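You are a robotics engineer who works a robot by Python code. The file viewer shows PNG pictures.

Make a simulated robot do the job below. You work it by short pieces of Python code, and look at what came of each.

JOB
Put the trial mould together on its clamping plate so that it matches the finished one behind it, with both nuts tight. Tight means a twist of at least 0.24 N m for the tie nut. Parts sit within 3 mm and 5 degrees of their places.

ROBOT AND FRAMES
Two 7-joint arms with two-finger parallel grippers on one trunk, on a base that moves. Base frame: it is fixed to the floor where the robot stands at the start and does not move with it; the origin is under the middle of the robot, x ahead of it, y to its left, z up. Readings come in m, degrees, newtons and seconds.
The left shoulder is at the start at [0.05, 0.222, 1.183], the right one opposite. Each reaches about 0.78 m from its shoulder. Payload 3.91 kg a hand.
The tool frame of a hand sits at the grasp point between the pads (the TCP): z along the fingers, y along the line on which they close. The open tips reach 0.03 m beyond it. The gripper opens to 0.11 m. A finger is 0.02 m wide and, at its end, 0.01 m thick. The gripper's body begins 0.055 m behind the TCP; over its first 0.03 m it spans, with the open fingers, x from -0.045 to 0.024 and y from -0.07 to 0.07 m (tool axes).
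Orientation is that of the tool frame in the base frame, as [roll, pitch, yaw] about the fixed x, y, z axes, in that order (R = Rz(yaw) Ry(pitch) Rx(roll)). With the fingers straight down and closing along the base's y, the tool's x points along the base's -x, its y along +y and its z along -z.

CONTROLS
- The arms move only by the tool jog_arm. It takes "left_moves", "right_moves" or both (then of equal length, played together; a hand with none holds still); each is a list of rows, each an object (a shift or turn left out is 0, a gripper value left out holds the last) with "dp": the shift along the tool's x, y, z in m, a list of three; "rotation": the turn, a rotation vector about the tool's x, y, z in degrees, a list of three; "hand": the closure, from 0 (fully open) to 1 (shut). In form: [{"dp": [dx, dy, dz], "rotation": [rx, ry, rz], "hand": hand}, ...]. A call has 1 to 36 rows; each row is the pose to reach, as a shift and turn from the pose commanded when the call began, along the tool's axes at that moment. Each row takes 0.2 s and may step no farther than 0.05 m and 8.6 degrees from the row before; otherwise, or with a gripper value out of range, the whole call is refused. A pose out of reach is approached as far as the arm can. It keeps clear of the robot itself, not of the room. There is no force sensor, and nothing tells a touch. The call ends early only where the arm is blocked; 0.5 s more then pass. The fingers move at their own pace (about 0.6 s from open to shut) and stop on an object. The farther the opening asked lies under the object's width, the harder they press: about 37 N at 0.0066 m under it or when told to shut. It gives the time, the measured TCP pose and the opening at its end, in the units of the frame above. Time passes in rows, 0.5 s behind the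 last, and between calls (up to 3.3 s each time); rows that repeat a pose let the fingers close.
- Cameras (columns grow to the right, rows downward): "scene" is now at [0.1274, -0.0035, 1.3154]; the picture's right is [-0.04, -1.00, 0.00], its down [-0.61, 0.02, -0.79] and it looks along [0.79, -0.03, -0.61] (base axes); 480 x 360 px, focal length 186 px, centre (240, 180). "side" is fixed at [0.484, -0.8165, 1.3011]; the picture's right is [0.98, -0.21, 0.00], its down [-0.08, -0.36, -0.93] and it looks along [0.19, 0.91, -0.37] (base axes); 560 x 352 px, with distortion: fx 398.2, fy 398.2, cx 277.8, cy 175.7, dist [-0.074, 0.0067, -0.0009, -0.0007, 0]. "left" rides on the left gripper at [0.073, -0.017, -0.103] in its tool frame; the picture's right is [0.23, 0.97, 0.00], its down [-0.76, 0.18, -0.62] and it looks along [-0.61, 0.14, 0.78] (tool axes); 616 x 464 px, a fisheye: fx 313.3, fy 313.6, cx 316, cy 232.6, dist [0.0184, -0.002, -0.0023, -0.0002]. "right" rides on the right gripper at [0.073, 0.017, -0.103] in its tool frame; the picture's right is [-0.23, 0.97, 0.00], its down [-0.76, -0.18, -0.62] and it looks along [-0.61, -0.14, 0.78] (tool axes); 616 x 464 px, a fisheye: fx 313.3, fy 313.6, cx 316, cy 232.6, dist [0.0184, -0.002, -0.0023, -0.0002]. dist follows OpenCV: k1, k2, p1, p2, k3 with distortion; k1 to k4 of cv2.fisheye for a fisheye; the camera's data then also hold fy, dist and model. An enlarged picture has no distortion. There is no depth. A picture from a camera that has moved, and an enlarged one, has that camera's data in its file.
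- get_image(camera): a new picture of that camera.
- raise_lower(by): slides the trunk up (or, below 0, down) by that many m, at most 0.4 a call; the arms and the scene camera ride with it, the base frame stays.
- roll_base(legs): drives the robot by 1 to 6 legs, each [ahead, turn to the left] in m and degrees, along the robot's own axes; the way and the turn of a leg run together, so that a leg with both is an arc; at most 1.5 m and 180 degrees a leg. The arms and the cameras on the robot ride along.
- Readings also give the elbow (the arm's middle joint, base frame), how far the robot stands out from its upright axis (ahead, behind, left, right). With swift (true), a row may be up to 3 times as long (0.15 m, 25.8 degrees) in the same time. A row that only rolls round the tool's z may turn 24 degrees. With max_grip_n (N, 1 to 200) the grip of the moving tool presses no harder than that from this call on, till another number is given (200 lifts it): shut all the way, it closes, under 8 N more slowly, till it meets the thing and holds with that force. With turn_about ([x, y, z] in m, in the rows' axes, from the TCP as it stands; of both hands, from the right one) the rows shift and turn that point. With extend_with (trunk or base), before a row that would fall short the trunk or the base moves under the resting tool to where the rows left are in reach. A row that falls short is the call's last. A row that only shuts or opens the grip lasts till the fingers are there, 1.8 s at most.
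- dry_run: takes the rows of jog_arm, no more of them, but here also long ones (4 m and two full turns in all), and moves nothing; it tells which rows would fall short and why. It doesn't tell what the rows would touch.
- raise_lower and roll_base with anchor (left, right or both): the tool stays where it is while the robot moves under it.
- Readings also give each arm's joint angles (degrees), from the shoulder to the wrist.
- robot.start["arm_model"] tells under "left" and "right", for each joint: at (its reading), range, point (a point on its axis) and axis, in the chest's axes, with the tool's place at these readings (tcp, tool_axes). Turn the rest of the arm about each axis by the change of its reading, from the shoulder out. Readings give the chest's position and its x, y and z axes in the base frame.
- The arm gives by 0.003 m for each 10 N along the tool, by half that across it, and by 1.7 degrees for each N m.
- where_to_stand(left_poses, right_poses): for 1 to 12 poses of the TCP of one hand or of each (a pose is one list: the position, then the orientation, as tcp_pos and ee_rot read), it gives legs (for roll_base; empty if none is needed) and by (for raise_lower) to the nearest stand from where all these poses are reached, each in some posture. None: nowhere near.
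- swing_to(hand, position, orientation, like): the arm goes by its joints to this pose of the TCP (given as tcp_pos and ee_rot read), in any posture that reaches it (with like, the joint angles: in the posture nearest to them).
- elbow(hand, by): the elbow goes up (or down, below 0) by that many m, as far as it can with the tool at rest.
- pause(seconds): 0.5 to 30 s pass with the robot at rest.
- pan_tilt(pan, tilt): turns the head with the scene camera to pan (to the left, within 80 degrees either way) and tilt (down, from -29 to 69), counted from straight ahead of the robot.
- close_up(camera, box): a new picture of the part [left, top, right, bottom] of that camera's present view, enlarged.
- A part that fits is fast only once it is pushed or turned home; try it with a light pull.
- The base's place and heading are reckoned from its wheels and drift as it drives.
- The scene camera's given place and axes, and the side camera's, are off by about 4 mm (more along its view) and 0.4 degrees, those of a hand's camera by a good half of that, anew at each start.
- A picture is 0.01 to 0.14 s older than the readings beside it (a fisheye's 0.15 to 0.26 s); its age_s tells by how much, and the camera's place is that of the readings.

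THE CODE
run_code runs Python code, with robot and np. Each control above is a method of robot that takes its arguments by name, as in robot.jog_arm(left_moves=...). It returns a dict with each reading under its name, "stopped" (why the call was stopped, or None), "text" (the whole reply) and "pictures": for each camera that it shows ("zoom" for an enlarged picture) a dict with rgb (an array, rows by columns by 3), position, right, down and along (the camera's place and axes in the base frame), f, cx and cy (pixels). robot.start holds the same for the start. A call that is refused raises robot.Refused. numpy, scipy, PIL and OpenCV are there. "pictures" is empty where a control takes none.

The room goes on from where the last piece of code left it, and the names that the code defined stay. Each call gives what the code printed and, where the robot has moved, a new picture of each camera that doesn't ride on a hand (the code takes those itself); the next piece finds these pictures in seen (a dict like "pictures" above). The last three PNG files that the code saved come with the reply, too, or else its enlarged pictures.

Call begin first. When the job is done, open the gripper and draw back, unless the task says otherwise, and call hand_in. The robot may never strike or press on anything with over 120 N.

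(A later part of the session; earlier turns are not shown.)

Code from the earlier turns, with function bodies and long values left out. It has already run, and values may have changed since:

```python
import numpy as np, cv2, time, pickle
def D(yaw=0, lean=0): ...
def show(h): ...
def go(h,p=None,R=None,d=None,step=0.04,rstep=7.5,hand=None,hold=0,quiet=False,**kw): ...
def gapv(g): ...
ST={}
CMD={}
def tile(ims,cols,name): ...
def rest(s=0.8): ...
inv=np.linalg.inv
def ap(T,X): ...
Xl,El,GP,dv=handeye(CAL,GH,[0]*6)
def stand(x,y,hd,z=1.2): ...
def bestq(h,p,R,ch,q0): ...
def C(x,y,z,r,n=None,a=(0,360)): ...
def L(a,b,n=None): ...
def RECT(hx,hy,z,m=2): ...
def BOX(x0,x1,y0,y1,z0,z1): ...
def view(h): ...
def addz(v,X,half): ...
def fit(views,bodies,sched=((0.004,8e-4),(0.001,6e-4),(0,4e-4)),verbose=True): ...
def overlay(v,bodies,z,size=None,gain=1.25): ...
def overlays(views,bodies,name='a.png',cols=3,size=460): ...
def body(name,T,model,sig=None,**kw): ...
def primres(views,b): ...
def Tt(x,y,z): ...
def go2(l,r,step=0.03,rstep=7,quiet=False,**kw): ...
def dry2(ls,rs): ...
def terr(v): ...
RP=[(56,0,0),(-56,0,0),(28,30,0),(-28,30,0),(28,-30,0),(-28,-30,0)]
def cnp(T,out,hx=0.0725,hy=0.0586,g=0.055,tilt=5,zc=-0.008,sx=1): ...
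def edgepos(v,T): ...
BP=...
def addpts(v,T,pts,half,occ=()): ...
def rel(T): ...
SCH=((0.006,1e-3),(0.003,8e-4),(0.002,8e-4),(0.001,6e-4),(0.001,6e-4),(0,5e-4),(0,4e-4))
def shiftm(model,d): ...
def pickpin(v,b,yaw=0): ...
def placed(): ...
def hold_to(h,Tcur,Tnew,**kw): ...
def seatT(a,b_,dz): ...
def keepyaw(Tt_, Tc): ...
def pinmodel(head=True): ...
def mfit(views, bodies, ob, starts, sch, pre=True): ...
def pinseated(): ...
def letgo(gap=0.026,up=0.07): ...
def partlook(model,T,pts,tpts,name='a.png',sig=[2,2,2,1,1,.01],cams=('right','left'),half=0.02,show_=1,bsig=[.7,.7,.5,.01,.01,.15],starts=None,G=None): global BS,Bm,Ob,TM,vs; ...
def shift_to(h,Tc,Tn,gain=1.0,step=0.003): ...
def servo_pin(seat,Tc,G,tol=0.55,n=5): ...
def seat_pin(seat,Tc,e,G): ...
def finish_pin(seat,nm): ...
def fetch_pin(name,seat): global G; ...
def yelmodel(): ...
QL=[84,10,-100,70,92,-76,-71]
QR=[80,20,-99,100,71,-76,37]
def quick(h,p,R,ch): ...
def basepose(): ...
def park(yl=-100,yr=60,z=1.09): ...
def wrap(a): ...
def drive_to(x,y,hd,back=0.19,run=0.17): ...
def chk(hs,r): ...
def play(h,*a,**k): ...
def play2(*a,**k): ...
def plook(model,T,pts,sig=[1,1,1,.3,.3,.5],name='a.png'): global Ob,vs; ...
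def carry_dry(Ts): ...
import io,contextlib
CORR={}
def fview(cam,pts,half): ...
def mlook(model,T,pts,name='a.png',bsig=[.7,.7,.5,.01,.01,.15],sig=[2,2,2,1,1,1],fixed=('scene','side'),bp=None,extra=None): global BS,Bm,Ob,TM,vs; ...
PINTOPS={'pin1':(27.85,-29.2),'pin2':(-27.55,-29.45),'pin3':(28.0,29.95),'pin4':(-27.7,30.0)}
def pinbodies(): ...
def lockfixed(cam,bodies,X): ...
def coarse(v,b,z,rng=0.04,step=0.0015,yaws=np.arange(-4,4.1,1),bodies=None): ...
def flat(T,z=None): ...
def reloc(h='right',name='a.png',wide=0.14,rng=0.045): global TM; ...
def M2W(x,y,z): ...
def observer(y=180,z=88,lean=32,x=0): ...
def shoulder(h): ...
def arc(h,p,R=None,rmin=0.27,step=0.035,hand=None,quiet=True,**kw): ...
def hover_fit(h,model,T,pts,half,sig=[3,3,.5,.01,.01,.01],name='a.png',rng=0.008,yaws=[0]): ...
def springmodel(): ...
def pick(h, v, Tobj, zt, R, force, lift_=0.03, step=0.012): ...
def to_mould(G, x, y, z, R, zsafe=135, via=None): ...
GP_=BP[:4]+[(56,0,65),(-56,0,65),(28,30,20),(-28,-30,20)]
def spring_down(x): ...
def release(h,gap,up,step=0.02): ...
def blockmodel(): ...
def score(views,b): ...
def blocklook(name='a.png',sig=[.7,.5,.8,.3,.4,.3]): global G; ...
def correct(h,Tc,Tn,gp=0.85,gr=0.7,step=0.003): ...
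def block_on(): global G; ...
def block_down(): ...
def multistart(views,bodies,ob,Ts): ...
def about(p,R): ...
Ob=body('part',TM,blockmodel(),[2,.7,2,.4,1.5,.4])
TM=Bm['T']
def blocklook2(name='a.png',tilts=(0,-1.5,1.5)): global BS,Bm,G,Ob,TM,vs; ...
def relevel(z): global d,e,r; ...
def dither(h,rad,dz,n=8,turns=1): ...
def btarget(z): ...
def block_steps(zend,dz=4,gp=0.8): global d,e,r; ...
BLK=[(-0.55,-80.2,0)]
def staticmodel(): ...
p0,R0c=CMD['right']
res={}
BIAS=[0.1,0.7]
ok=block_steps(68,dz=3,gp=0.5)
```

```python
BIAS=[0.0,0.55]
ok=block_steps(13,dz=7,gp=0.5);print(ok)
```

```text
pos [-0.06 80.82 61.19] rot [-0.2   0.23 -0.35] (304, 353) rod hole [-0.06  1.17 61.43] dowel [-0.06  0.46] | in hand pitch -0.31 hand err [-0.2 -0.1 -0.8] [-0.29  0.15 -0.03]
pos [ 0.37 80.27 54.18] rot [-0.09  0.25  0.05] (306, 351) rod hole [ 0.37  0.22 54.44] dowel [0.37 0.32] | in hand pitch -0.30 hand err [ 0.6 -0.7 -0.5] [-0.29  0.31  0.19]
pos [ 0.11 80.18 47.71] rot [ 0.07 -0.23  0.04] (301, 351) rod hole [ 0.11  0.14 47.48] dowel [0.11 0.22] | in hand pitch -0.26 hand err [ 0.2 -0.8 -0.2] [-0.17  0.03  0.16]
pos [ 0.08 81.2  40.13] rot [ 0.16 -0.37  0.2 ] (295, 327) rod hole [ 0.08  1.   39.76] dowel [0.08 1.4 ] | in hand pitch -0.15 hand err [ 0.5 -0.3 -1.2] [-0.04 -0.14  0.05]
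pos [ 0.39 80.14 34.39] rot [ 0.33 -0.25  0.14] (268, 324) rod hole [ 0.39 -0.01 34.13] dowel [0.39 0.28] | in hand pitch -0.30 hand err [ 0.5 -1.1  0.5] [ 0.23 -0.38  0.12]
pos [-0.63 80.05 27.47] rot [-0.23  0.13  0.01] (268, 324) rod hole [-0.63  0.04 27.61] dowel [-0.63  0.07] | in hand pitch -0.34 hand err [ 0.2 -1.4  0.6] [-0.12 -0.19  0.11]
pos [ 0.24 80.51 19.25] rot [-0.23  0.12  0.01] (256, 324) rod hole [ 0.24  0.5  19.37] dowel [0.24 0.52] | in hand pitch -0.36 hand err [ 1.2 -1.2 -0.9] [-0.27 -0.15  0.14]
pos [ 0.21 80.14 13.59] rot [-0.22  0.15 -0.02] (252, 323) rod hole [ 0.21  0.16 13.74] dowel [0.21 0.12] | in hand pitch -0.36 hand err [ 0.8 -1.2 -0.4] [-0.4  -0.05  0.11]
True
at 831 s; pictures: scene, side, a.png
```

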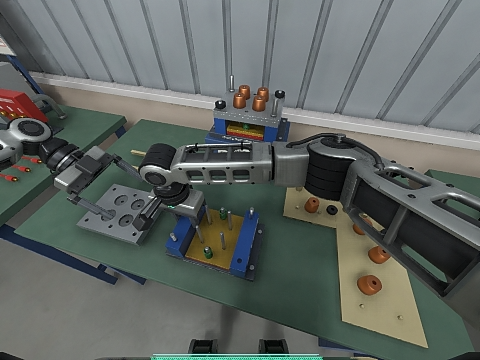

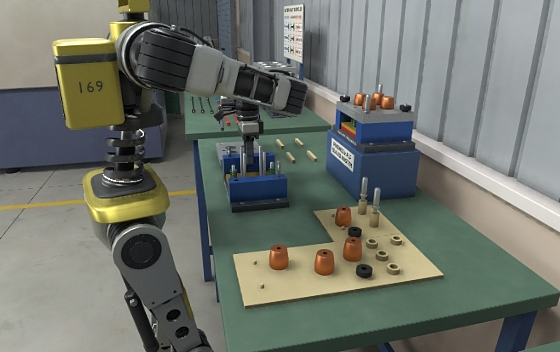

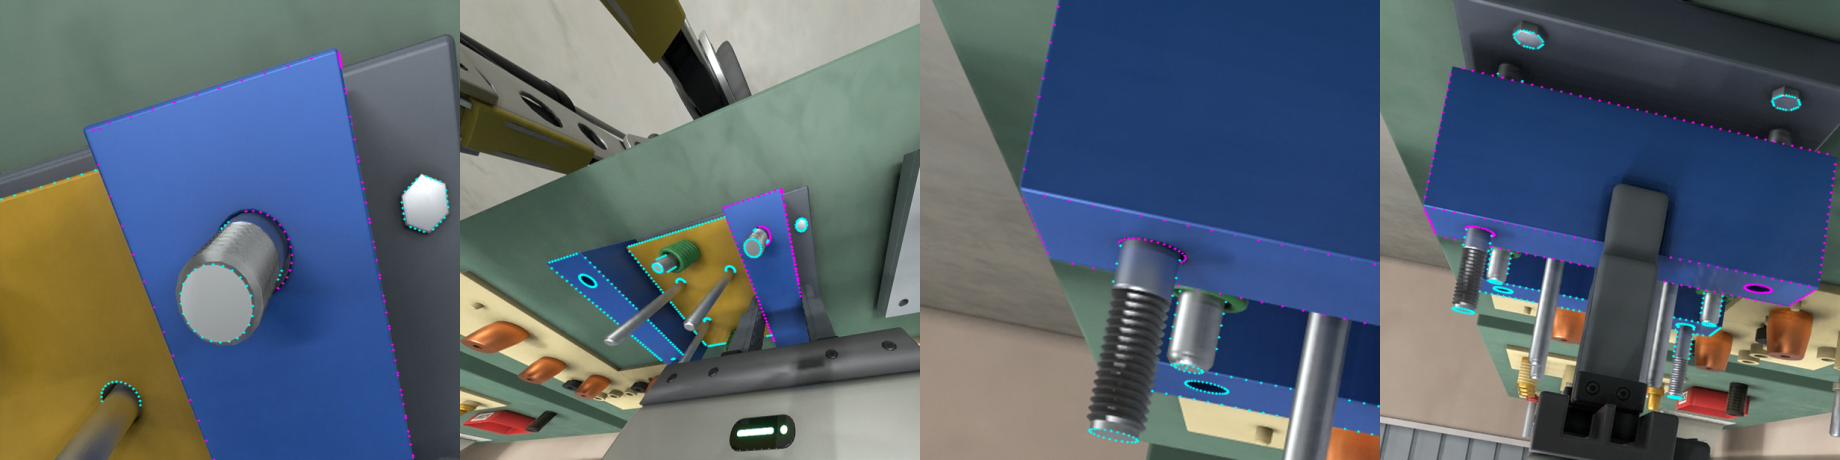

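```python
BIAS=[0.0,0.4]
ok=block_steps(0.5,dz=3.5,gp=0.5);print(ok)
if ok:
    go('right',d=[0,0,-0.0025],step=0.001,quiet=True);rest(0.5);r,e,d=blocklook2(None,(0,-1))
    if r[2,3]<0.0008:
        go('right',d=[0,0,0.0015],step=0.001,quiet=True)
        release('right',0.046,0.12);rest(0.6)
        r=partlook(blockmodel(),TM@Tt(0,80,0),[(-58,0,55),(58,0,55)],BP,sig=[1,1,1,.5,.5,.5],half=0.03)
```

```text
pos [-0.67 80.42  9.92] rot [0.26 0.21 0.03] (236, 324) rod hole [-0.67  0.39 10.13] dowel [-0.67  0.46] | in hand pitch -0.40 hand err [ 0.4 -1.3 -0.4] [-0.04  0.07  0.1 ]
pos [ 0.34 80.49  6.11] rot [ 0.29 -0.15  0.11] (238, 324) rod hole [0.34 0.38 5.95] dowel [0.34 0.59] | in hand pitch -0.37 hand err [ 0.9 -1.3 -0.6] [ 0.13 -0.13  0.22]
pos [ 0.17 80.4   3.38] rot [-0.21 -0.25  0.09] (235, 321) rod hole [0.18 0.32 3.13] dowel [0.17 0.49] | in hand pitch -0.45 hand err [ 0.5 -1.   0.4] [-0.17 -0.41  0.27]
pos [ 0.26 80.02  0.13] rot [-0.65 -0.08 -0.15] (189, 257) rod hole [0.26 0.17 0.05] dowel [ 0.26 -0.13] | in hand pitch -0.39 hand err [ 0.5 -0.8 -0. ] [ 0.09 -0.32  0.03]
True
pos [ 0.03 80.18 -0.07] rot [-0.49 -0.   -0.15] (192, 254) rod hole [ 0.03  0.33 -0.08] dowel [0.03 0.02] | in hand pitch -0.41 hand err [ 0.7 -1.   2.6] [ 0.22 -0.26  0.11]
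IN MOULD pos [-0.08 80.54  0.18] rot [ 0.25 -0.06 -0.32] q (349, 453) (646, 766) | in hand [  1.6   0.  183.4] [-0.18 -0.07] hand err [ 0.5 -1.4 -1.4]
at 846 s; pictures: scene, side, a.png
```

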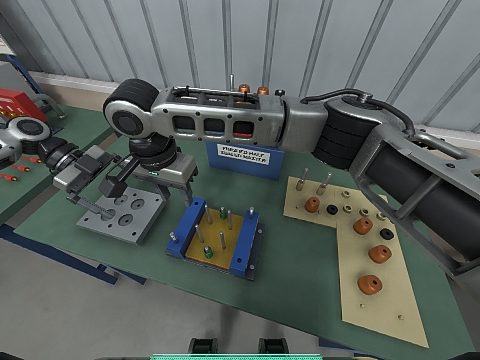

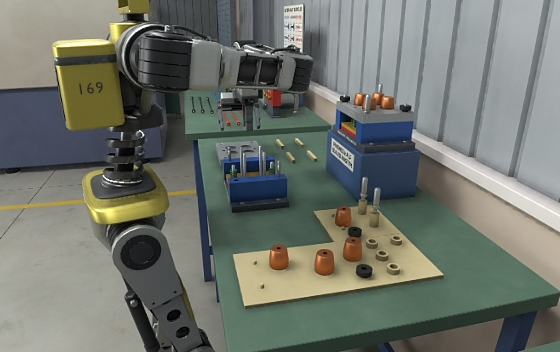

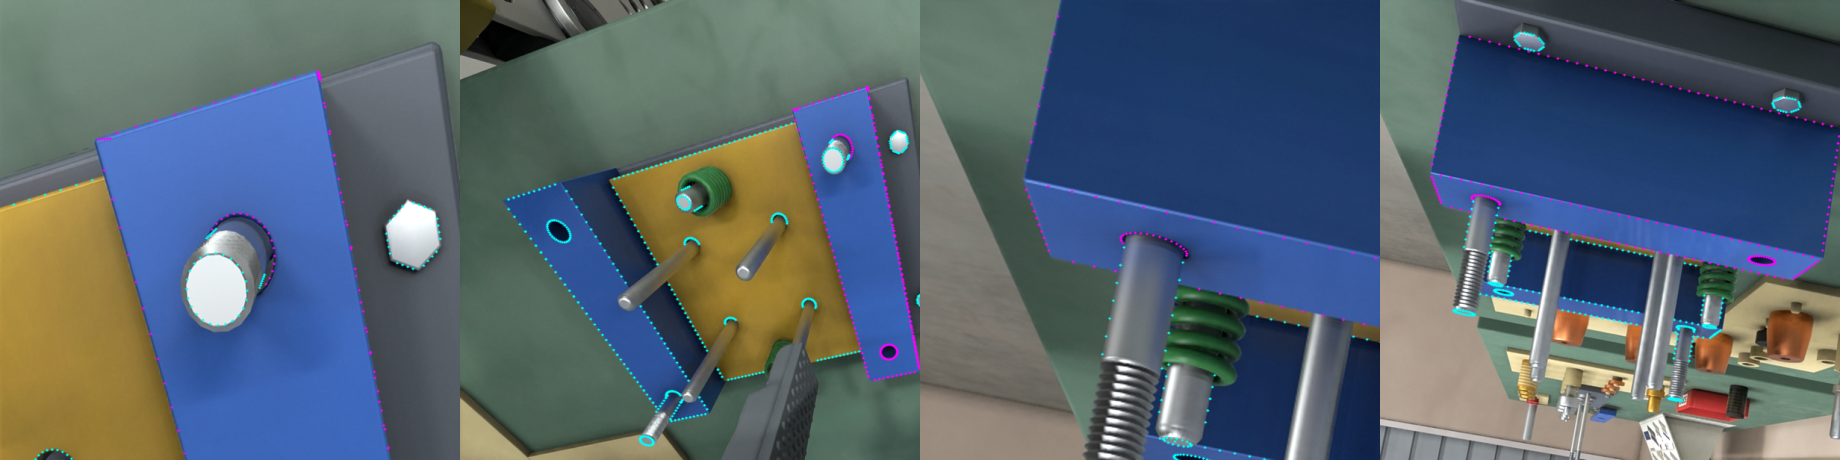

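```python
BLK.append((0,80.2,0))
print(GP,GP_,QL,QR,PINTOPS,CORR)
# pin tops from the right hand above the mould
go('right',M2W(15,0,205),TM[:3,:3]@D(0),hand=0,quiet=True);rest(0.7)
def pinlook(hs=('right',),name='a.png'):
    global TM
    vs=[];Bm=body('base',TM,staticmodel(),[.7,.7,.5,.01,.01,.15]);P=[]
    for n,(x,y) in PINTOPS.items(): P.append(body(n,TM@Tt(x,y,0),([C(0,0,112.6,PTR,24)],[]),[1,1,.01,.01,.01,.01]))
    for h in hs:
        v=view(h)
        for n,(x,y) in PINTOPS.items(): addz(v,M2W(x,y,112),0.012)
        addpts(v,TM,BP+RP,0.022);addz(v,M2W(0,0,40),0.11);vs.append(v)
    with contextlib.redirect_stdout(io.StringIO()):
        fit(vs,[Bm]+placed(),SCH[1:]);fit(vs,[Bm]+P+placed(),SCH[3:])
    TM=Bm['T']
    for p in P: print(p['name'],np.round((inv(TM)@p['T'])[:3,3]*1e3,2),p['q'])
    overlays(vs[:1],[Bm]+P,name,cols=5,size=360);return P
PTR=2.5
P=pinlook()
```

```text
[[0.5671 0.6297 0.8583]
 [0.5709 0.5498 0.8583]
 [0.5707 0.4698 0.8583]
 [0.6831 0.6323 0.8583]
 [0.6829 0.5523 0.8583]
 [0.6866 0.4724 0.8583]] [(58, 80, 8), (-58, -80, 8), (50, 112, 4), (-50, 112, 4), (56, 0, 65), (-56, 0, 65), (28, 30, 20), (-28, -30, 20)] [84, 10, -100, 70, 92, -76, -71] [80, 20, -99, 100, 71, -76, 37] {'pin1': (27.85, -29.2), 'pin2': (-27.55, -29.45), 'pin3': (28.0, 29.95), 'pin4': (-27.7, 30.0)} {'scene': array([[ 1.    ,  0.0051,  0.0056, -0.0002],
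       [-0.005 ,  1.    , -0.0074,  0.0003],
       [-0.0057,  0.0074,  1.    ,  0.0043],
       [ 0.    ,  0.    ,  0.    ,  1.    ]]), 'side': array([[ 0.9999,  0.0059, -0.0103, -0.0068],
       [-0.006 ,  1.    , -0.0036,  0.0049],
       [ 0.0103,  0.0037,  0.9999,  0.0018],
       [ 0.    ,  0.    ,  0.    ,  1.    ]])}
pin1 [ 28.12 -29.57   0.3 ] (21, 24)
pin2 [-28.34 -29.52   0.3 ] (19, 24)
pin3 [28.18 29.89  0.3 ] (20, 24)
pin4 [-28.42  29.7    0.3 ] (21, 24)
at 848 s; pictures: scene, side, a.png
```

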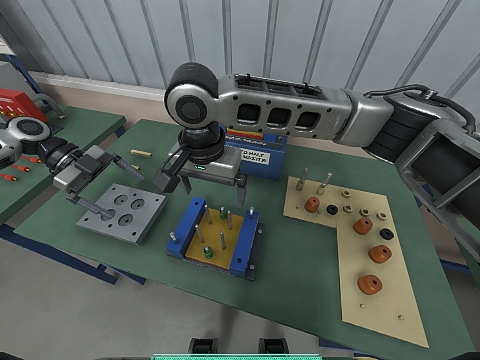

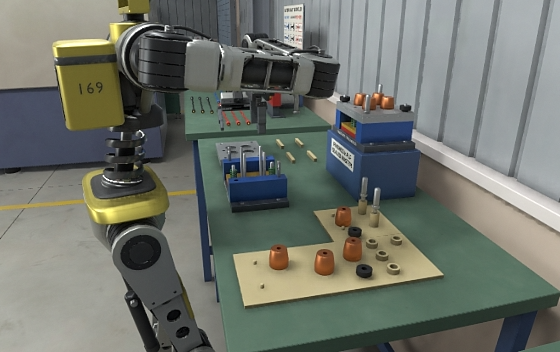

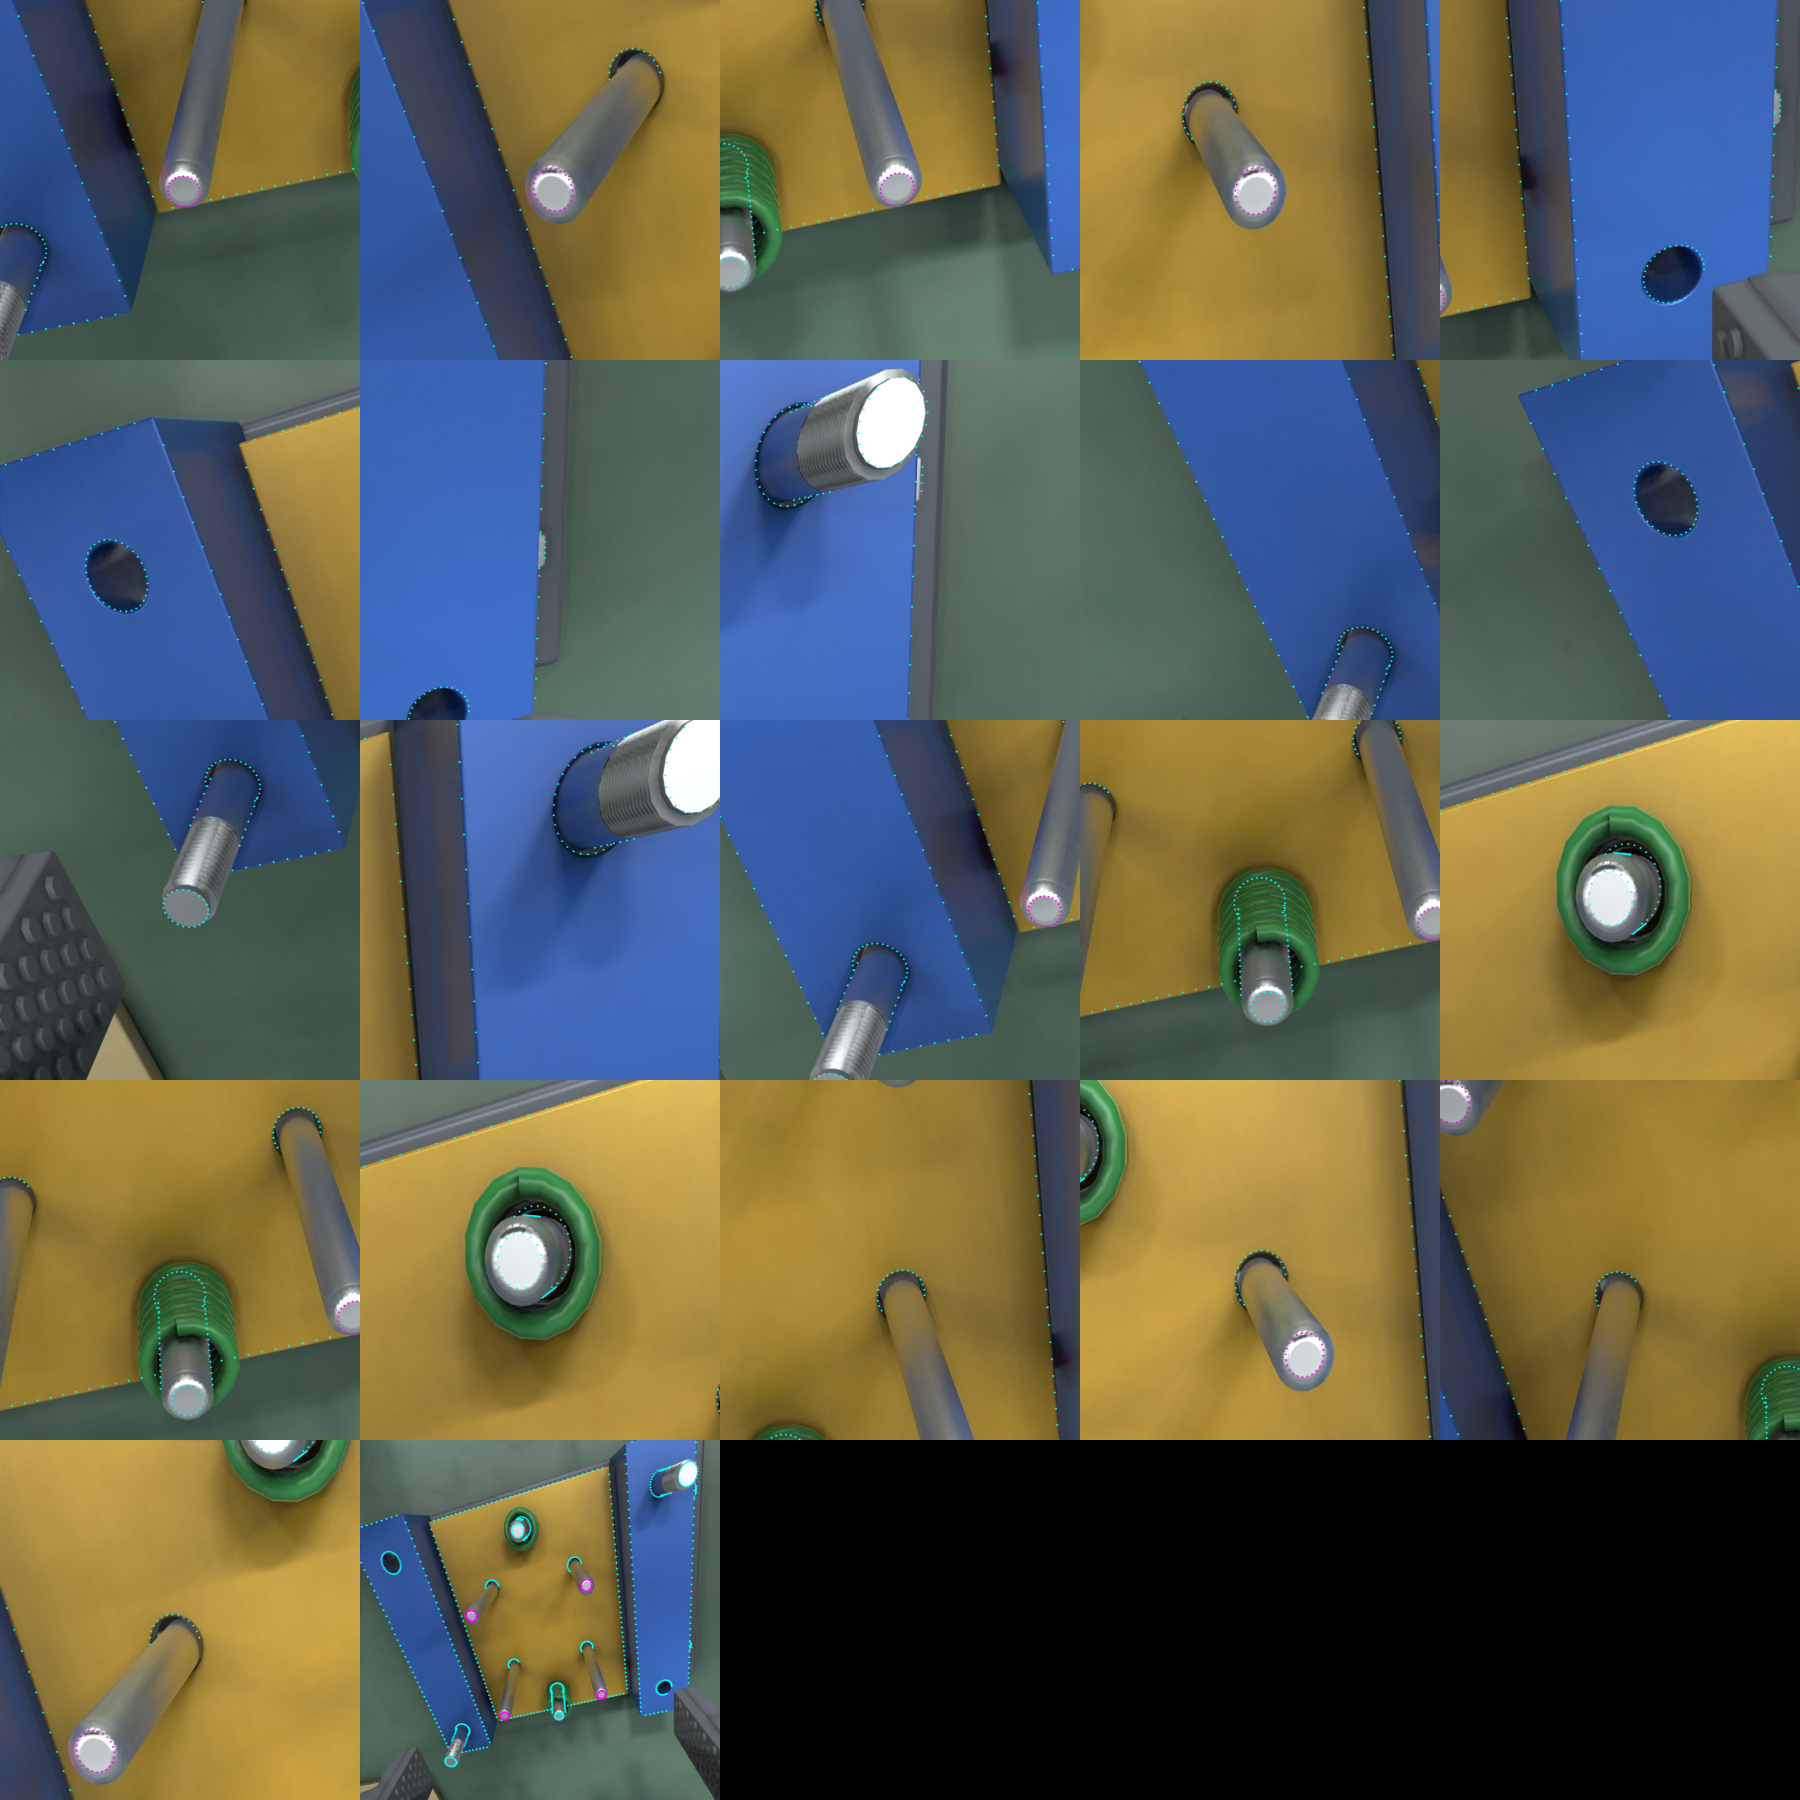

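```python
for p in P: PINTOPS[p['name']]=tuple(np.round((inv(TM)@p['T'])[:2,3]*1e3,2))
GK=dict(hx=0.078,hy=0.098,zc=-0.015)
Ts=[TM@Tt(0,299,18),TM@Tt(0,299,150),TM@Tt(0,150,150),TM@Tt(0,0,150),TM@Tt(0,0,78)]
t0=time.time();out=[]
for sx in(1,):
  for x in(-0.36,-0.33,-0.30):
    for y in np.arange(-0.05,0.36,0.05):
      for hd in(-40,-30,-20,-10,0,10,20):
        for z in(1.16,1.22):
            q=ap(TM,[x,y,0]);ch=stand(q[0],q[1],hd+1.5,z);ps=[cnp(T,0,sx=sx,**GK) for T in Ts]
            if not all(quick(h,*pp[i],ch) for pp in ps for i,h in enumerate(('left','right'))): continue
            # horizontal distance to the shoulders
            dm=min(np.linalg.norm((pp[i][0]-ch[0]-ch[1]@[0.05,0.222*(1-2*i),0])[:2]) for pp in ps for i in(0,1))
            dM=max(np.linalg.norm(pp[i][0]-pp[i][1][:,2]*0.19-ch[0]-ch[1]@[0.05,0.222*(1-2*i),0]) for pp in ps for i in(0,1))
            out.append((round(dm,3),round(dM,3),x,round(y,2),hd,z))
out.sort(key=lambda o:-min(o[0]-0.2,0.575-o[1]));print(len(out))
for o in out[:14]:
    q=ap(TM,[o[2],o[3],0]);ch=stand(q[0],q[1],o[4]+1.5,o[5]);m=[]
    for T in Ts:
        pp=cnp(T,0,**GK);m.append([(bestq(h,*pp[i],ch,q0) or [None])[0] for i,(h,q0) in enumerate((('left',QL),('right',QR)))])
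    print(o,m)
print(time.time()-t0)
```

```text
198
(np.float64(0.309), np.float64(0.46), -0.36, np.float64(0.1), -20, 1.16) [[29, None], [23, None], [22, 29], [35, 20], [35, 21]]
(np.float64(0.308), np.float64(0.426), -0.36, np.float64(0.15), -20, 1.16) [[26, 11], [20, 9], [25, 26], [38, 20], [37, 21]]
(np.float64(0.308), np.float64(0.444), -0.36, np.float64(0.15), -20, 1.22) [[31, 11], [23, 9], [25, 26], [37, 20], [43, 24]]
(np.float64(0.309), np.float64(0.468), -0.36, np.float64(0.25), -20, 1.16) [[26, 29], [22, 29], [35, 20], [35, 26], [36, 26]]
(np.float64(0.304), np.float64(0.432), -0.36, np.float64(0.2), -20, 1.16) [[25, 20], [22, 19], [29, 22], [37, 22], [39, 22]]
(np.float64(0.304), np.float64(0.442), -0.36, np.float64(0.2), -20, 1.22) [[30, 21], [22, 19], [29, 22], [39, 22], [42, 25]]
(np.float64(0.309), np.float64(0.476), -0.36, np.float64(0.1), -20, 1.22) [[34, 2], [26, None], [22, 29], [35, 20], [38, 24]]
(np.float64(0.309), np.float64(0.476), -0.36, np.float64(0.25), -20, 1.22) [[31, 30], [22, 29], [35, 20], [35, 26], [35, 29]]
(np.float64(0.295), np.float64(0.474), -0.36, np.float64(0.05), -10, 1.16) [[39, None], [22, None], [30, 28], [37, 14], [36, 14]]
(np.float64(0.288), np.float64(0.471), -0.36, np.float64(0.2), -10, 1.16) [[33, 29], [30, 29], [37, 14], [31, 13], [31, 14]]
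(np.float64(0.288), np.float64(0.479), -0.36, np.float64(0.2), -10, 1.22) [[38, 30], [30, 28], [37, 14], [31, 13], [31, 17]]
(np.float64(0.291), np.float64(0.487), -0.33, np.float64(0.3), -20, 1.16) [[21, 23], [18, 19], [36, 14], [26, 25], [26, 25]]
(np.float64(0.295), np.float64(0.49), -0.36, np.float64(0.05), -10, 1.22) [[45, None], [30, None], [30, 28], [37, 14], [42, 17]]
(np.float64(0.285), np.float64(0.467), -0.36, np.float64(0.3), -30, 1.16) [[20, 28], [16, 28], [32, 30], [36, 35], [39, 36]]
8.225146532058716
at 848 s; pictures: none, as the robot has not moved
```

```python
go('left',M2W(0,260,230),TM[:3,:3]@D(-90,20),quiet=True)
p=CMD['right'][0];go('right',[p[0],p[1],1.09],quiet=True)
B=basepose();print(dry2([(ap(B,[0.36,0.22,1.09]),B[:3,:3]@D(-100))],[(ap(B,[0.36,-0.22,1.09]),B[:3,:3]@D(60))]))
park();show('left');show('right')
q=ap(TM,[-0.36,0.25,0]);print(q)
drive_to(q[0],q[1],-18.5)
```

```text
every row is in reach
left t=855 pos [0.5778 0.4139 1.0896] meas-cmd mm [ 0.5  0.5 -0.4] rot [-0.02  0.2  -0.  ] gap 0.11 q [78.7, 58.2, -66.3, 123.8, 93.1, -105.0, -35.2] stopped None
right t=855 pos [ 0.7076 -0.0069  1.09  ] meas-cmd mm [0.9 0.2 0. ] rot [-0.24 -0.15  0.3 ] gap 0.1097 q [84.3, 58.3, -72.8, 123.7, 94.3, -102.2, 5.1] stopped None
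[0.2359 0.4927 0.839 ]
{'robot x, y, heading': [0.1159, 0.0444, 17.1], 'chest position': [0.1181, 0.0415, 1.2308], 'trunk travel left (down, up)': [-0.472, 0.01], 'stands out': [0.427, 0.293, 0.533, 0.53], 'head pan, tilt': [0.1, 50.1], 'left_elbow': [0.1883, 0.5508, 1.2033], 'right_elbow': [0.4645, -0.3382, 1.2177]}
{'robot x, y, heading': [0.0974, 0.5433, -20.2], 'chest position': [0.0959, 0.5398, 1.2311], 'trunk travel left (down, up)': [-0.472, 0.01], 'stands out': [0.427, 0.293, 0.533, 0.53], 'head pan, tilt': [0.1, 50.1], 'left_elbow': [0.4603, 0.9054, 1.2063], 'right_elbow': [0.1471, 0.0276, 1.2182]}
{'robot x, y, heading': [0.2281, 0.4962, -19.7], 'chest position': [0.2286, 0.4908, 1.2303], 'trunk travel left (down, up)': [-0.472, 0.01], 'stands out': [0.427, 0.293, 0.533, 0.53], 'head pan, tilt': [0.1, 50.1], 'left_elbow': [0.5945, 0.8566, 1.2073], 'right_elbow': [0.2827, -0.0158, 1.2175]}
at 869 s; pictures: scene, side
```

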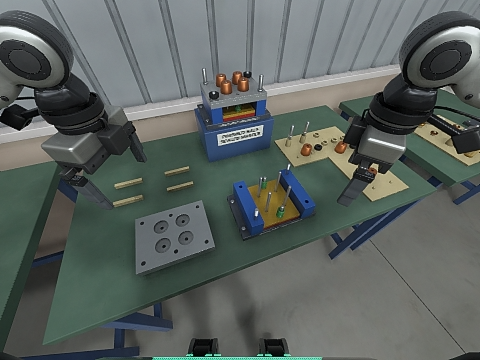

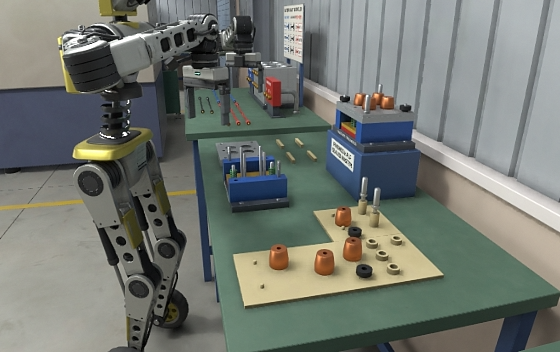

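```python
arc('right',M2W(-10,-20,215),TM[:3,:3]@D(45,5));rest(0.7)
v=reloc('right','a.png')
def greymodel(hx=78,hy=98,th=22,pd=8,pr=20.25):
    P=[C(a*58,b*80,0,5.55) for a in(1,-1) for b in(1,-1)]+[C(a*56,0,0,5.55) for a in(1,-1)]+[C(a*28,b*30,0,pr) for a in(1,-1) for b in(1,-1)]+RECT(hx,hy,0)+RECT(hx,hy,-th)
    P+=[C(a*28,b*30,-pd,4.7) for a in(1,-1) for b in(1,-1)]+[L((a*hx,b*hy,-2),(a*hx,b*hy,-th+2)) for a in(1,-1) for b in(1,-1)]
    S=[BOX(-hx,hx,-hy,hy,-th,-pd),BOX(-hx,-49,-hy,hy,-pd,0),BOX(49,hx,-hy,hy,-pd,0),BOX(-49,49,51,hy,-pd,0),BOX(-49,49,-hy,-51,-pd,0),BOX(-7,7,-51,51,-pd,0),BOX(-49,49,-9,9,-pd,0)]
    return P,S
TG=TM@Tt(1,299.5,18.6)
l,r_=cnp(TG,0.01,**dict(GK,zc=0.075))
print(dry2([l],[r_]))
go2((l[0]+[0,0,0.05],l[1]),(r_[0]+[0,0,0.08],r_[1]),step=0.035,quiet=True);go2(l,r_,step=0.03);rest(0.7)
vs=[]
GPTS=[(58,80,0),(-58,-80,0),(58,-80,0),(-58,80,0),(28,30,0),(-28,-30,0),(28,-30,0),(-28,30,0)]
Ob=body('part',TG,greymodel(),[3,3,1,.05,.05,1.5])
for h in('left','right'):
    v=view(h);addz(v,TG[:3,3],0.12);vs.append(v)
coarse(vs[0],Ob,vs[0]['zs'][0],0.012,0.001,np.arange(-2,2.1,0.5))
for v in vs: addpts(v,Ob['T'],GPTS,0.025)
fit(vs,[Ob],SCH[1:]);print(rel(Ob['T']));primres(vs,Ob)
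tile([overlay(v,[Ob],v['zs'][0]) for v in vs],2,'b.png')
```

```text
base pos [614.04 247.76 839.45] rot [ 0.   -0.    0.68] (530, 758) moved [11.9 -4.2 -0.1]
every row is in reach
left t=876 pos [0.6826 0.6436 0.9628] meas-cmd mm [-1.2  0.   0.7] rot [-0.   -0.    0.12] gap 0.11 q [60.7, 69.1, -71.6, 113.5, 81.9, -84.1, -71.8] stopped None
right t=876 pos [0.5396 0.4526 0.9615] meas-cmd mm [ 0.4  1.7 -0.6] rot [-0.21 -0.07 -0.3 ] gap 0.1097 q [72.9, 6.0, -91.0, 107.1, 69.9, -88.4, 35.8] stopped None
  view left shift [ 0.4  0.4 -0.2] rot 0.18 {'part': '520/639'}
  view right shift [-0.3 -0.4  0.3] rot 0.14 {'part': '519/557'}
  body part pos [610.74 548.54 857.92] rot [ 0.   -0.03  0.75] sd [0.51 0.51 0.45 0.04 0.04 0.07]
pos [  0.27 300.8   18.47] rot [ 0.   -0.03  0.07]
0 circ [58. 80.  0.] 33 med -0.13 mad 0.13
1 circ [ 58. -80.   0.] 66 med 0.02 mad 0.05
2 circ [-58.  80.   0.] 33 med -0.04 mad 0.05
3 circ [-58. -80.   0.] 33 med -0.01 mad 0.04
4 circ [56.  0.  0.] 35 med -0.07 mad 0.10
5 circ [-56.   0.   0.] 52 med 0.05 mad 0.05
6 circ [28. 30.  0.] 84 med -0.10 mad 0.10
7 circ [ 28. -30.   0.] 120 med -0.05 mad 0.07
8 circ [-28.  30.   0.] 120 med -0.09 mad 0.10
9 circ [-28. -30.   0.] 89 med -0.03 mad 0.05
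10 line [-76.  98.   0.] 28 med -0.12 mad 0.12
11 line [-76. -98.   0.] 49 med 0.10 mad 0.10
12 line [ 78. -96.   0.] 54 med 0.07 mad 0.07
13 line [-78. -96.   0.] 34 med -0.03 mad 0.04
14 line [-76.  98. -22.] 29 med 0.43 mad 0.43
15 line [-76. -98. -22.] 40 med -0.18 mad 0.18
16 line [ 78. -96. -22.] 39 med -0.39 mad 0.39
17 line [-78. -96. -22.] 23 med 0.34 mad 0.34
18 circ [28. 30. -8.] 46 med -0.10 mad 0.10
19 circ [ 28. -30.  -8.] 56 med -0.07 mad 0.07
20 circ [-28.  30.  -8.] 56 med -0.12 mad 0.12
21 circ [-28. -30.  -8.] 56 med -0.09 mad 0.09
22 line [78. 98. -2.] 2 med 0.03 mad 0.03
23 line [ 78. -98.  -2.] 12 med -0.04 mad 0.05
25 line [-78. -98.  -2.] 5 med 0.33 mad 0.33
at 876 s; pictures: scene, side, a.png, b.png
```

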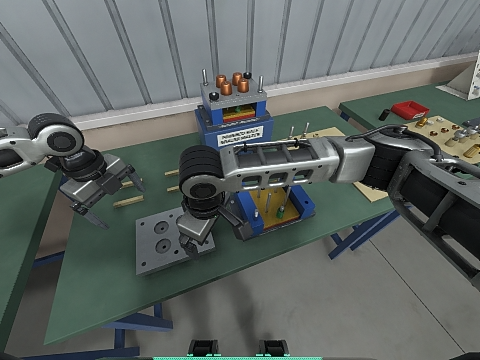

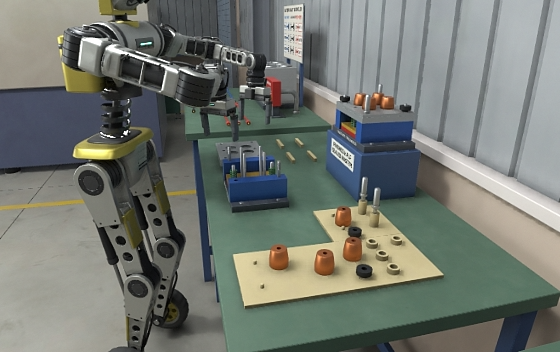

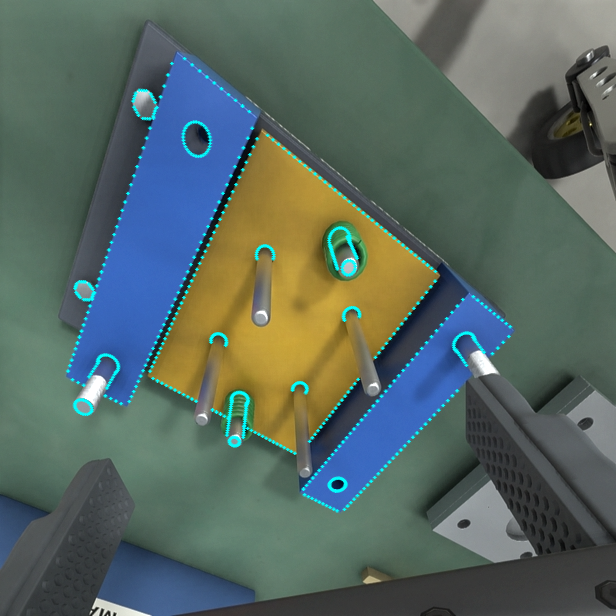

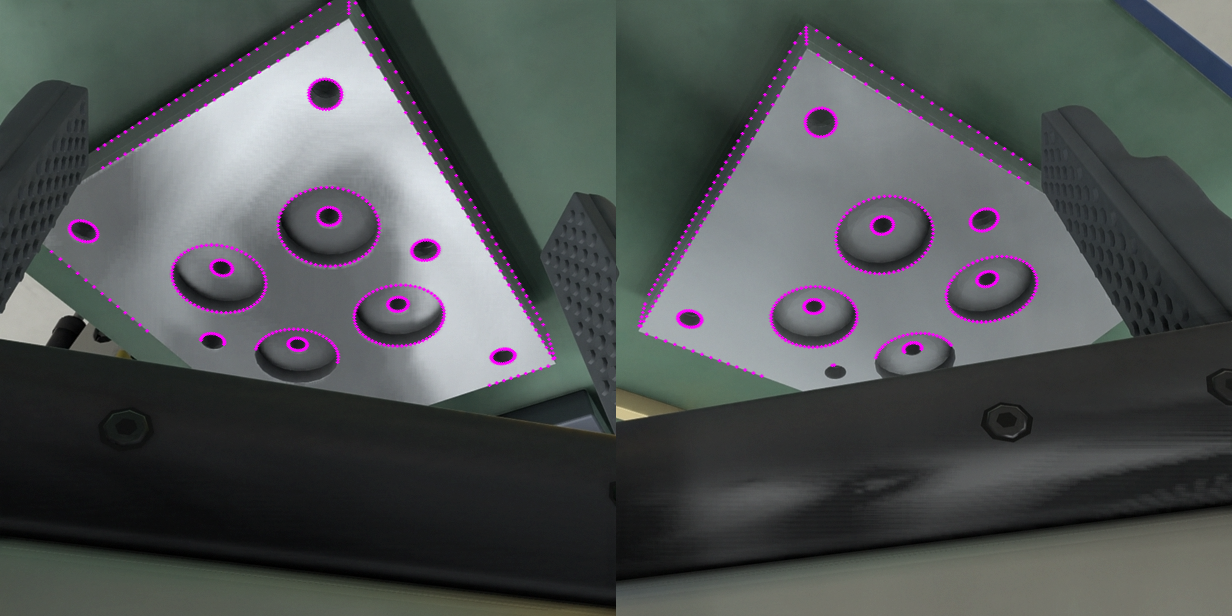

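```python
TG=flat(Ob['T'])
play2([CMD['left']]*3,[CMD['right']]*3,hl=gapv(0.055),hr=gapv(0.055),max_grip_n=200)
l,r_=cnp(TG,0.007,**dict(GK,zc=0.012));go2(l,r_,step=0.02,quiet=True)
l,r_=cnp(TG,0.007,**GK);go2(l,r_,step=0.008);rest(0.7)
GREY=greymodel()
plook(GREY,TG,GPTS)
print(ST['left_finger_gap'],ST['right_finger_gap'])
```

```text
left t=881 pos [0.6825 0.6426 0.8706] meas-cmd mm [ 1.3  0.1 -1.3] rot [-0.   -0.    0.05] gap 0.0549 q [51.4, 64.3, -76.1, 105.7, 73.2, -72.8, -73.6] stopped None
right t=881 pos [0.5401 0.4546 0.8719] meas-cmd mm [-0.2  0.  -0. ] rot [-0.14 -0.14 -0.26] gap 0.0548 q [64.3, 5.2, -98.8, 99.0, 60.0, -79.8, 32.6] stopped None
  view left shift [-1.5 -1.3 -1.6] rot 0.42 {'part': '56/75'}
  view right shift [1.1 0.8 0.1] rot 0.51 {'part': '60/76'}
  body part pos [611.41 549.51 860.95] rot [ 0.04 -0.44  0.89] sd [0.47 0.48 0.48 0.12 0.13 0.09]
left (array([-0.6, -0.4, -2. ]), array([-0.34,  0.29, -0.02])) [[80.7, 63.0, -20.6], [42.0, 101.9, -20.3]]
right (array([2.1, 2. , 1.4]), array([ 0.28, -0.47, -0.28])) [[-80.6, -63.4, -15.9], [-42.1, -102.4, -16.1]]
0.0549 0.0548
at 882 s; pictures: scene, side, a.png
```

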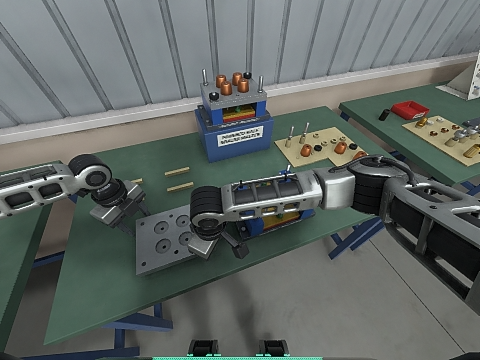

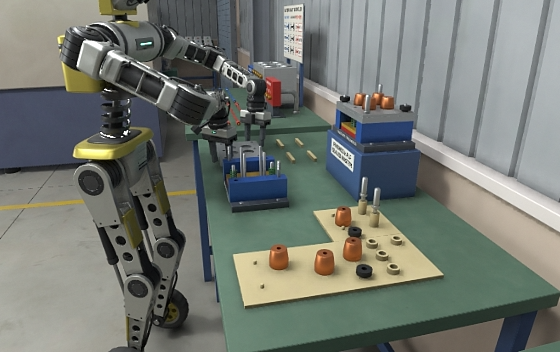

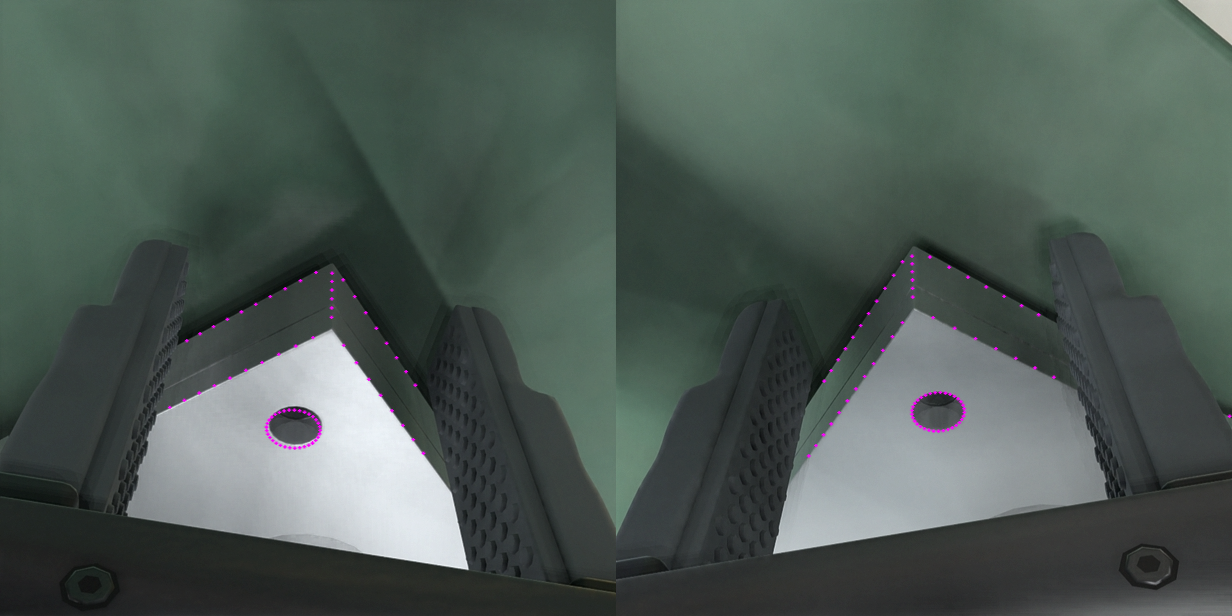

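```python
vs=[]
for h,s in(('left',1),('right',-1)):
    v=view(h);addz(v,ap(TG,np.array([s*68,s*88,-5])*1e-3),0.033);vs.append(v)
Ob=body('part',TG,GREY,[.3,.3,.3,.05,.05,.1])
ims=[overlay(v,[Ob],v['zs'][0],gain=1.5) for v in vs]
fit(vs,[Ob],SCH[3:]);primres(vs,Ob)
ims+=[overlay(v,[Ob],v['zs'][0],gain=1.5) for v in vs];tile(ims,2,'a.png')
for v in vs: print(terr(v),edgepos(v,Ob['T']))
```

```text
  view left shift [-1.4 -1.3 -1.7] rot 0.28 {'part': '55/76'}
  view right shift [ 0.6  0.4 -1.3] rot 0.28 {'part': '54/76'}
  body part pos [610.88 548.71 858.45] rot [-0.    0.02  0.84] sd [0.26 0.26 0.26 0.05 0.05 0.07]
0 circ [58. 80.  0.] 33 med -0.06 mad 0.14
3 circ [-58. -80.   0.] 33 med 0.01 mad 0.03
10 line [-76.  98.   0.] 10 med -0.54 mad 0.54
11 line [-76. -98.   0.] 12 med 0.33 mad 0.33
12 line [ 78. -96.   0.] 9 med 0.46 mad 0.46
13 line [-78. -96.   0.] 7 med -0.25 mad 0.25
14 line [-76.  98. -22.] 10 med 0.07 mad 0.07
15 line [-76. -98. -22.] 11 med -0.09 mad 0.09
16 line [ 78. -96. -22.] 8 med -0.13 mad 0.13
17 line [-78. -96. -22.] 7 med 0.31 mad 0.31
22 line [78. 98. -2.] 6 med 0.09 mad 0.09
25 line [-78. -98.  -2.] 6 med 0.00 mad 0.02
(array([-0.4, -0.1, -2.4]), array([-0.22,  0.14, -0.15])) [[81.5, 64.2, -17.8], [42.9, 103.2, -17.8]]
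(array([ 1.4,  1.2, -0.3]), array([ 0.07, -0.37, -0.27])) [[-80.6, -63.5, -15.9], [-42.1, -102.5, -15.6]]
at 882 s; pictures: a.png
```

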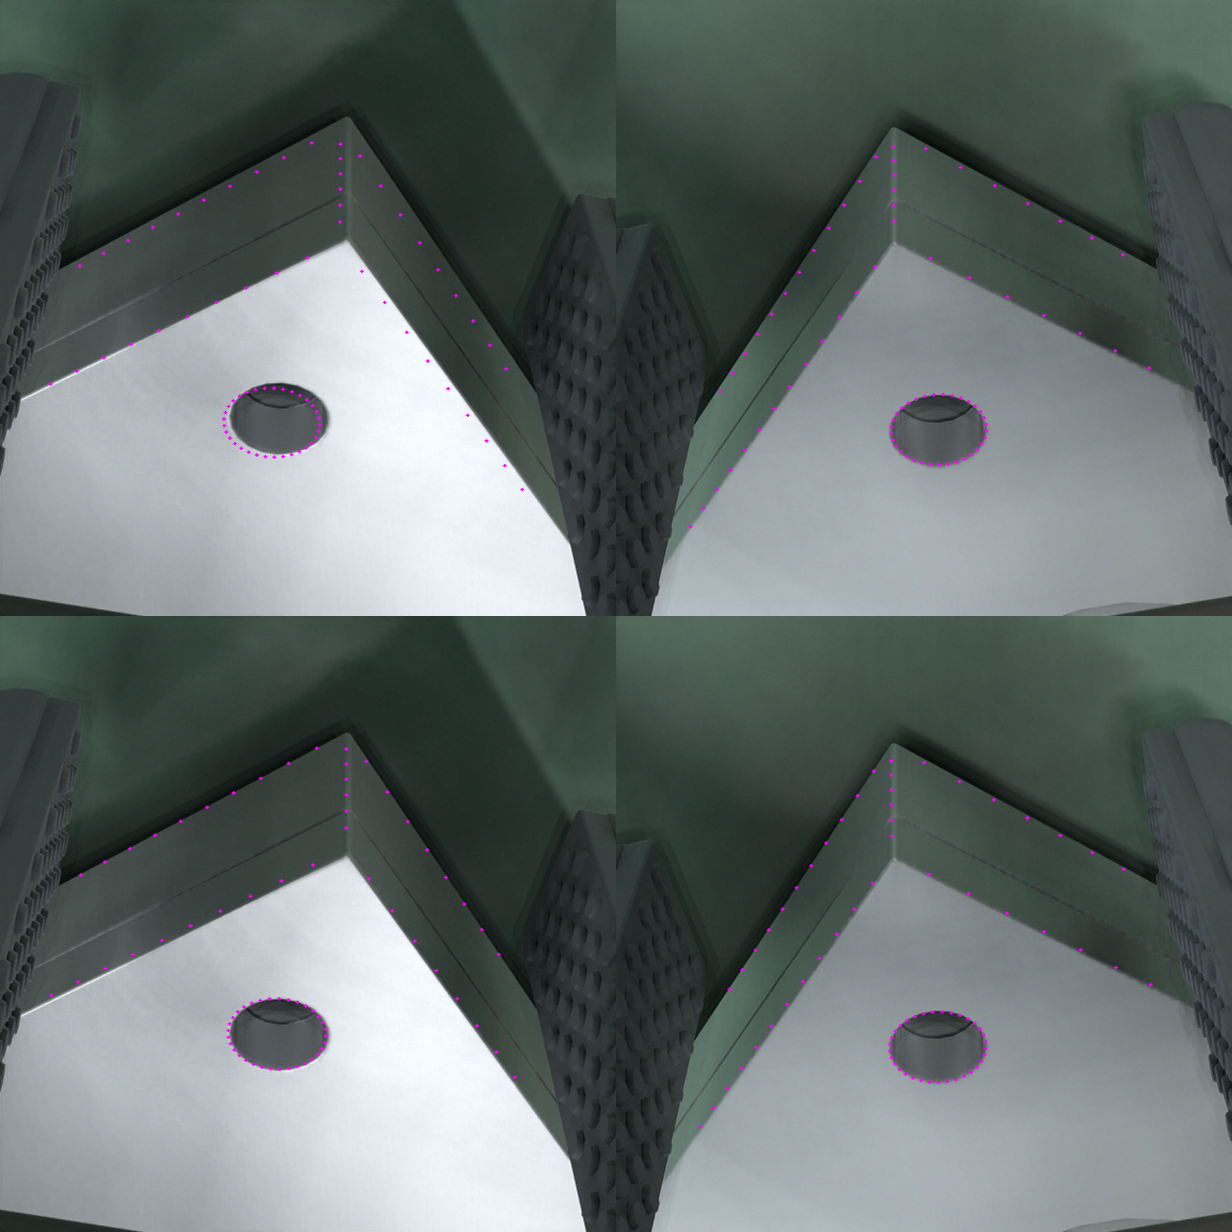

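```python
def greymodel(ch=0.35,zb=-23.6,hx=78,hy=98,pd=8,pr=20.3,th=24):
    P=[C(a*58,b*80,0,5.55) for a in(1,-1) for b in(1,-1)]+[C(a*56,0,0,5.55) for a in(1,-1)]+[C(a*28,b*30,0,pr) for a in(1,-1) for b in(1,-1)]+RECT(hx-ch,hy-ch,0)+RECT(hx,hy,zb)
    P+=[C(a*28,b*30,-pd,4.7) for a in(1,-1) for b in(1,-1)]
    S=[BOX(-hx,hx,-hy,hy,-th,-pd),BOX(-hx+ch,-49,-hy+ch,hy-ch,-pd,0),BOX(49,hx-ch,-hy+ch,hy-ch,-pd,0),BOX(-49,49,51,hy-ch,-pd,0),BOX(-49,49,-hy+ch,-51,-pd,0),BOX(-7,7,-51,51,-pd,0),BOX(-49,49,-9,9,-pd,0)]
    return P,S
for ch,zb in[(0.1,-23.6),(0.35,-23.6),(0.1,-23),(0.35,-23),(0.2,-24)]:
    for v in vs: v['T']=v['T0'].copy()
    Ob=body('part',TG,greymodel(ch,zb),[.3,.3,.3,.05,.05,.1]);fit(vs,[Ob],SCH[2:],verbose=False)
    rr=np.concatenate([r for v in vs for b,m,r in v['M']]);print(ch,zb,Ob['q'],'mad %.3f'%(np.mean(np.minimum(np.abs(rr),5e-4))*1e3),[np.round((v['T']-v['T0'])[:3,3]*1e3,1) for v in vs])
    print('   ',[(k,round(float(np.median(np.concatenate([r[m['I']==k] for v in vs for b2,m,r in v['M']]))*1e3),2)) for k in range(10,18)])
```

```text
0.1 -23.6 (141, 142) mad 0.048 [array([-0.5, -0.1, -0.2]), array([-0.1, -0.1,  0. ])]
    [(10, -0.02), (11, 0.03), (12, 0.06), (13, -0.02), (14, 0.01), (15, -0.0), (16, -0.05), (17, -0.01)]
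0.35 -23.6 (142, 142) mad 0.072 [array([-0.9, -0.4,  0.2]), array([0.3, 0.3, 0.3])]
    [(10, 0.07), (11, -0.08), (12, -0.02), (13, 0.09), (14, -0.04), (15, 0.05), (16, 0.02), (17, -0.05)]
0.1 -23 (140, 141) mad 0.077 [array([-0.8, -0.3, -0.9]), array([ 0.1,  0.1, -0.7])]
    [(10, -0.08), (11, 0.09), (12, 0.16), (13, -0.07), (14, 0.08), (15, -0.04), (16, -0.07), (17, 0.07)]
0.35 -23 (142, 142) mad 0.040 [array([-1.1, -0.7, -0.6]), array([ 0.5,  0.5, -0.4])]
    [(10, 0.01), (11, -0.02), (12, 0.02), (13, 0.01), (14, 0.01), (15, 0.02), (16, -0.01), (17, 0.0)]
0.2 -24 (142, 142) mad 0.064 [array([-0.5, -0. ,  0.6]), array([-0.1, -0. ,  0.7])]
    [(10, 0.05), (11, -0.04), (12, -0.01), (13, 0.06), (14, -0.05), (15, 0.04), (16, -0.0), (17, -0.06)]
at 882 s; pictures: none, as the robot has not moved
```

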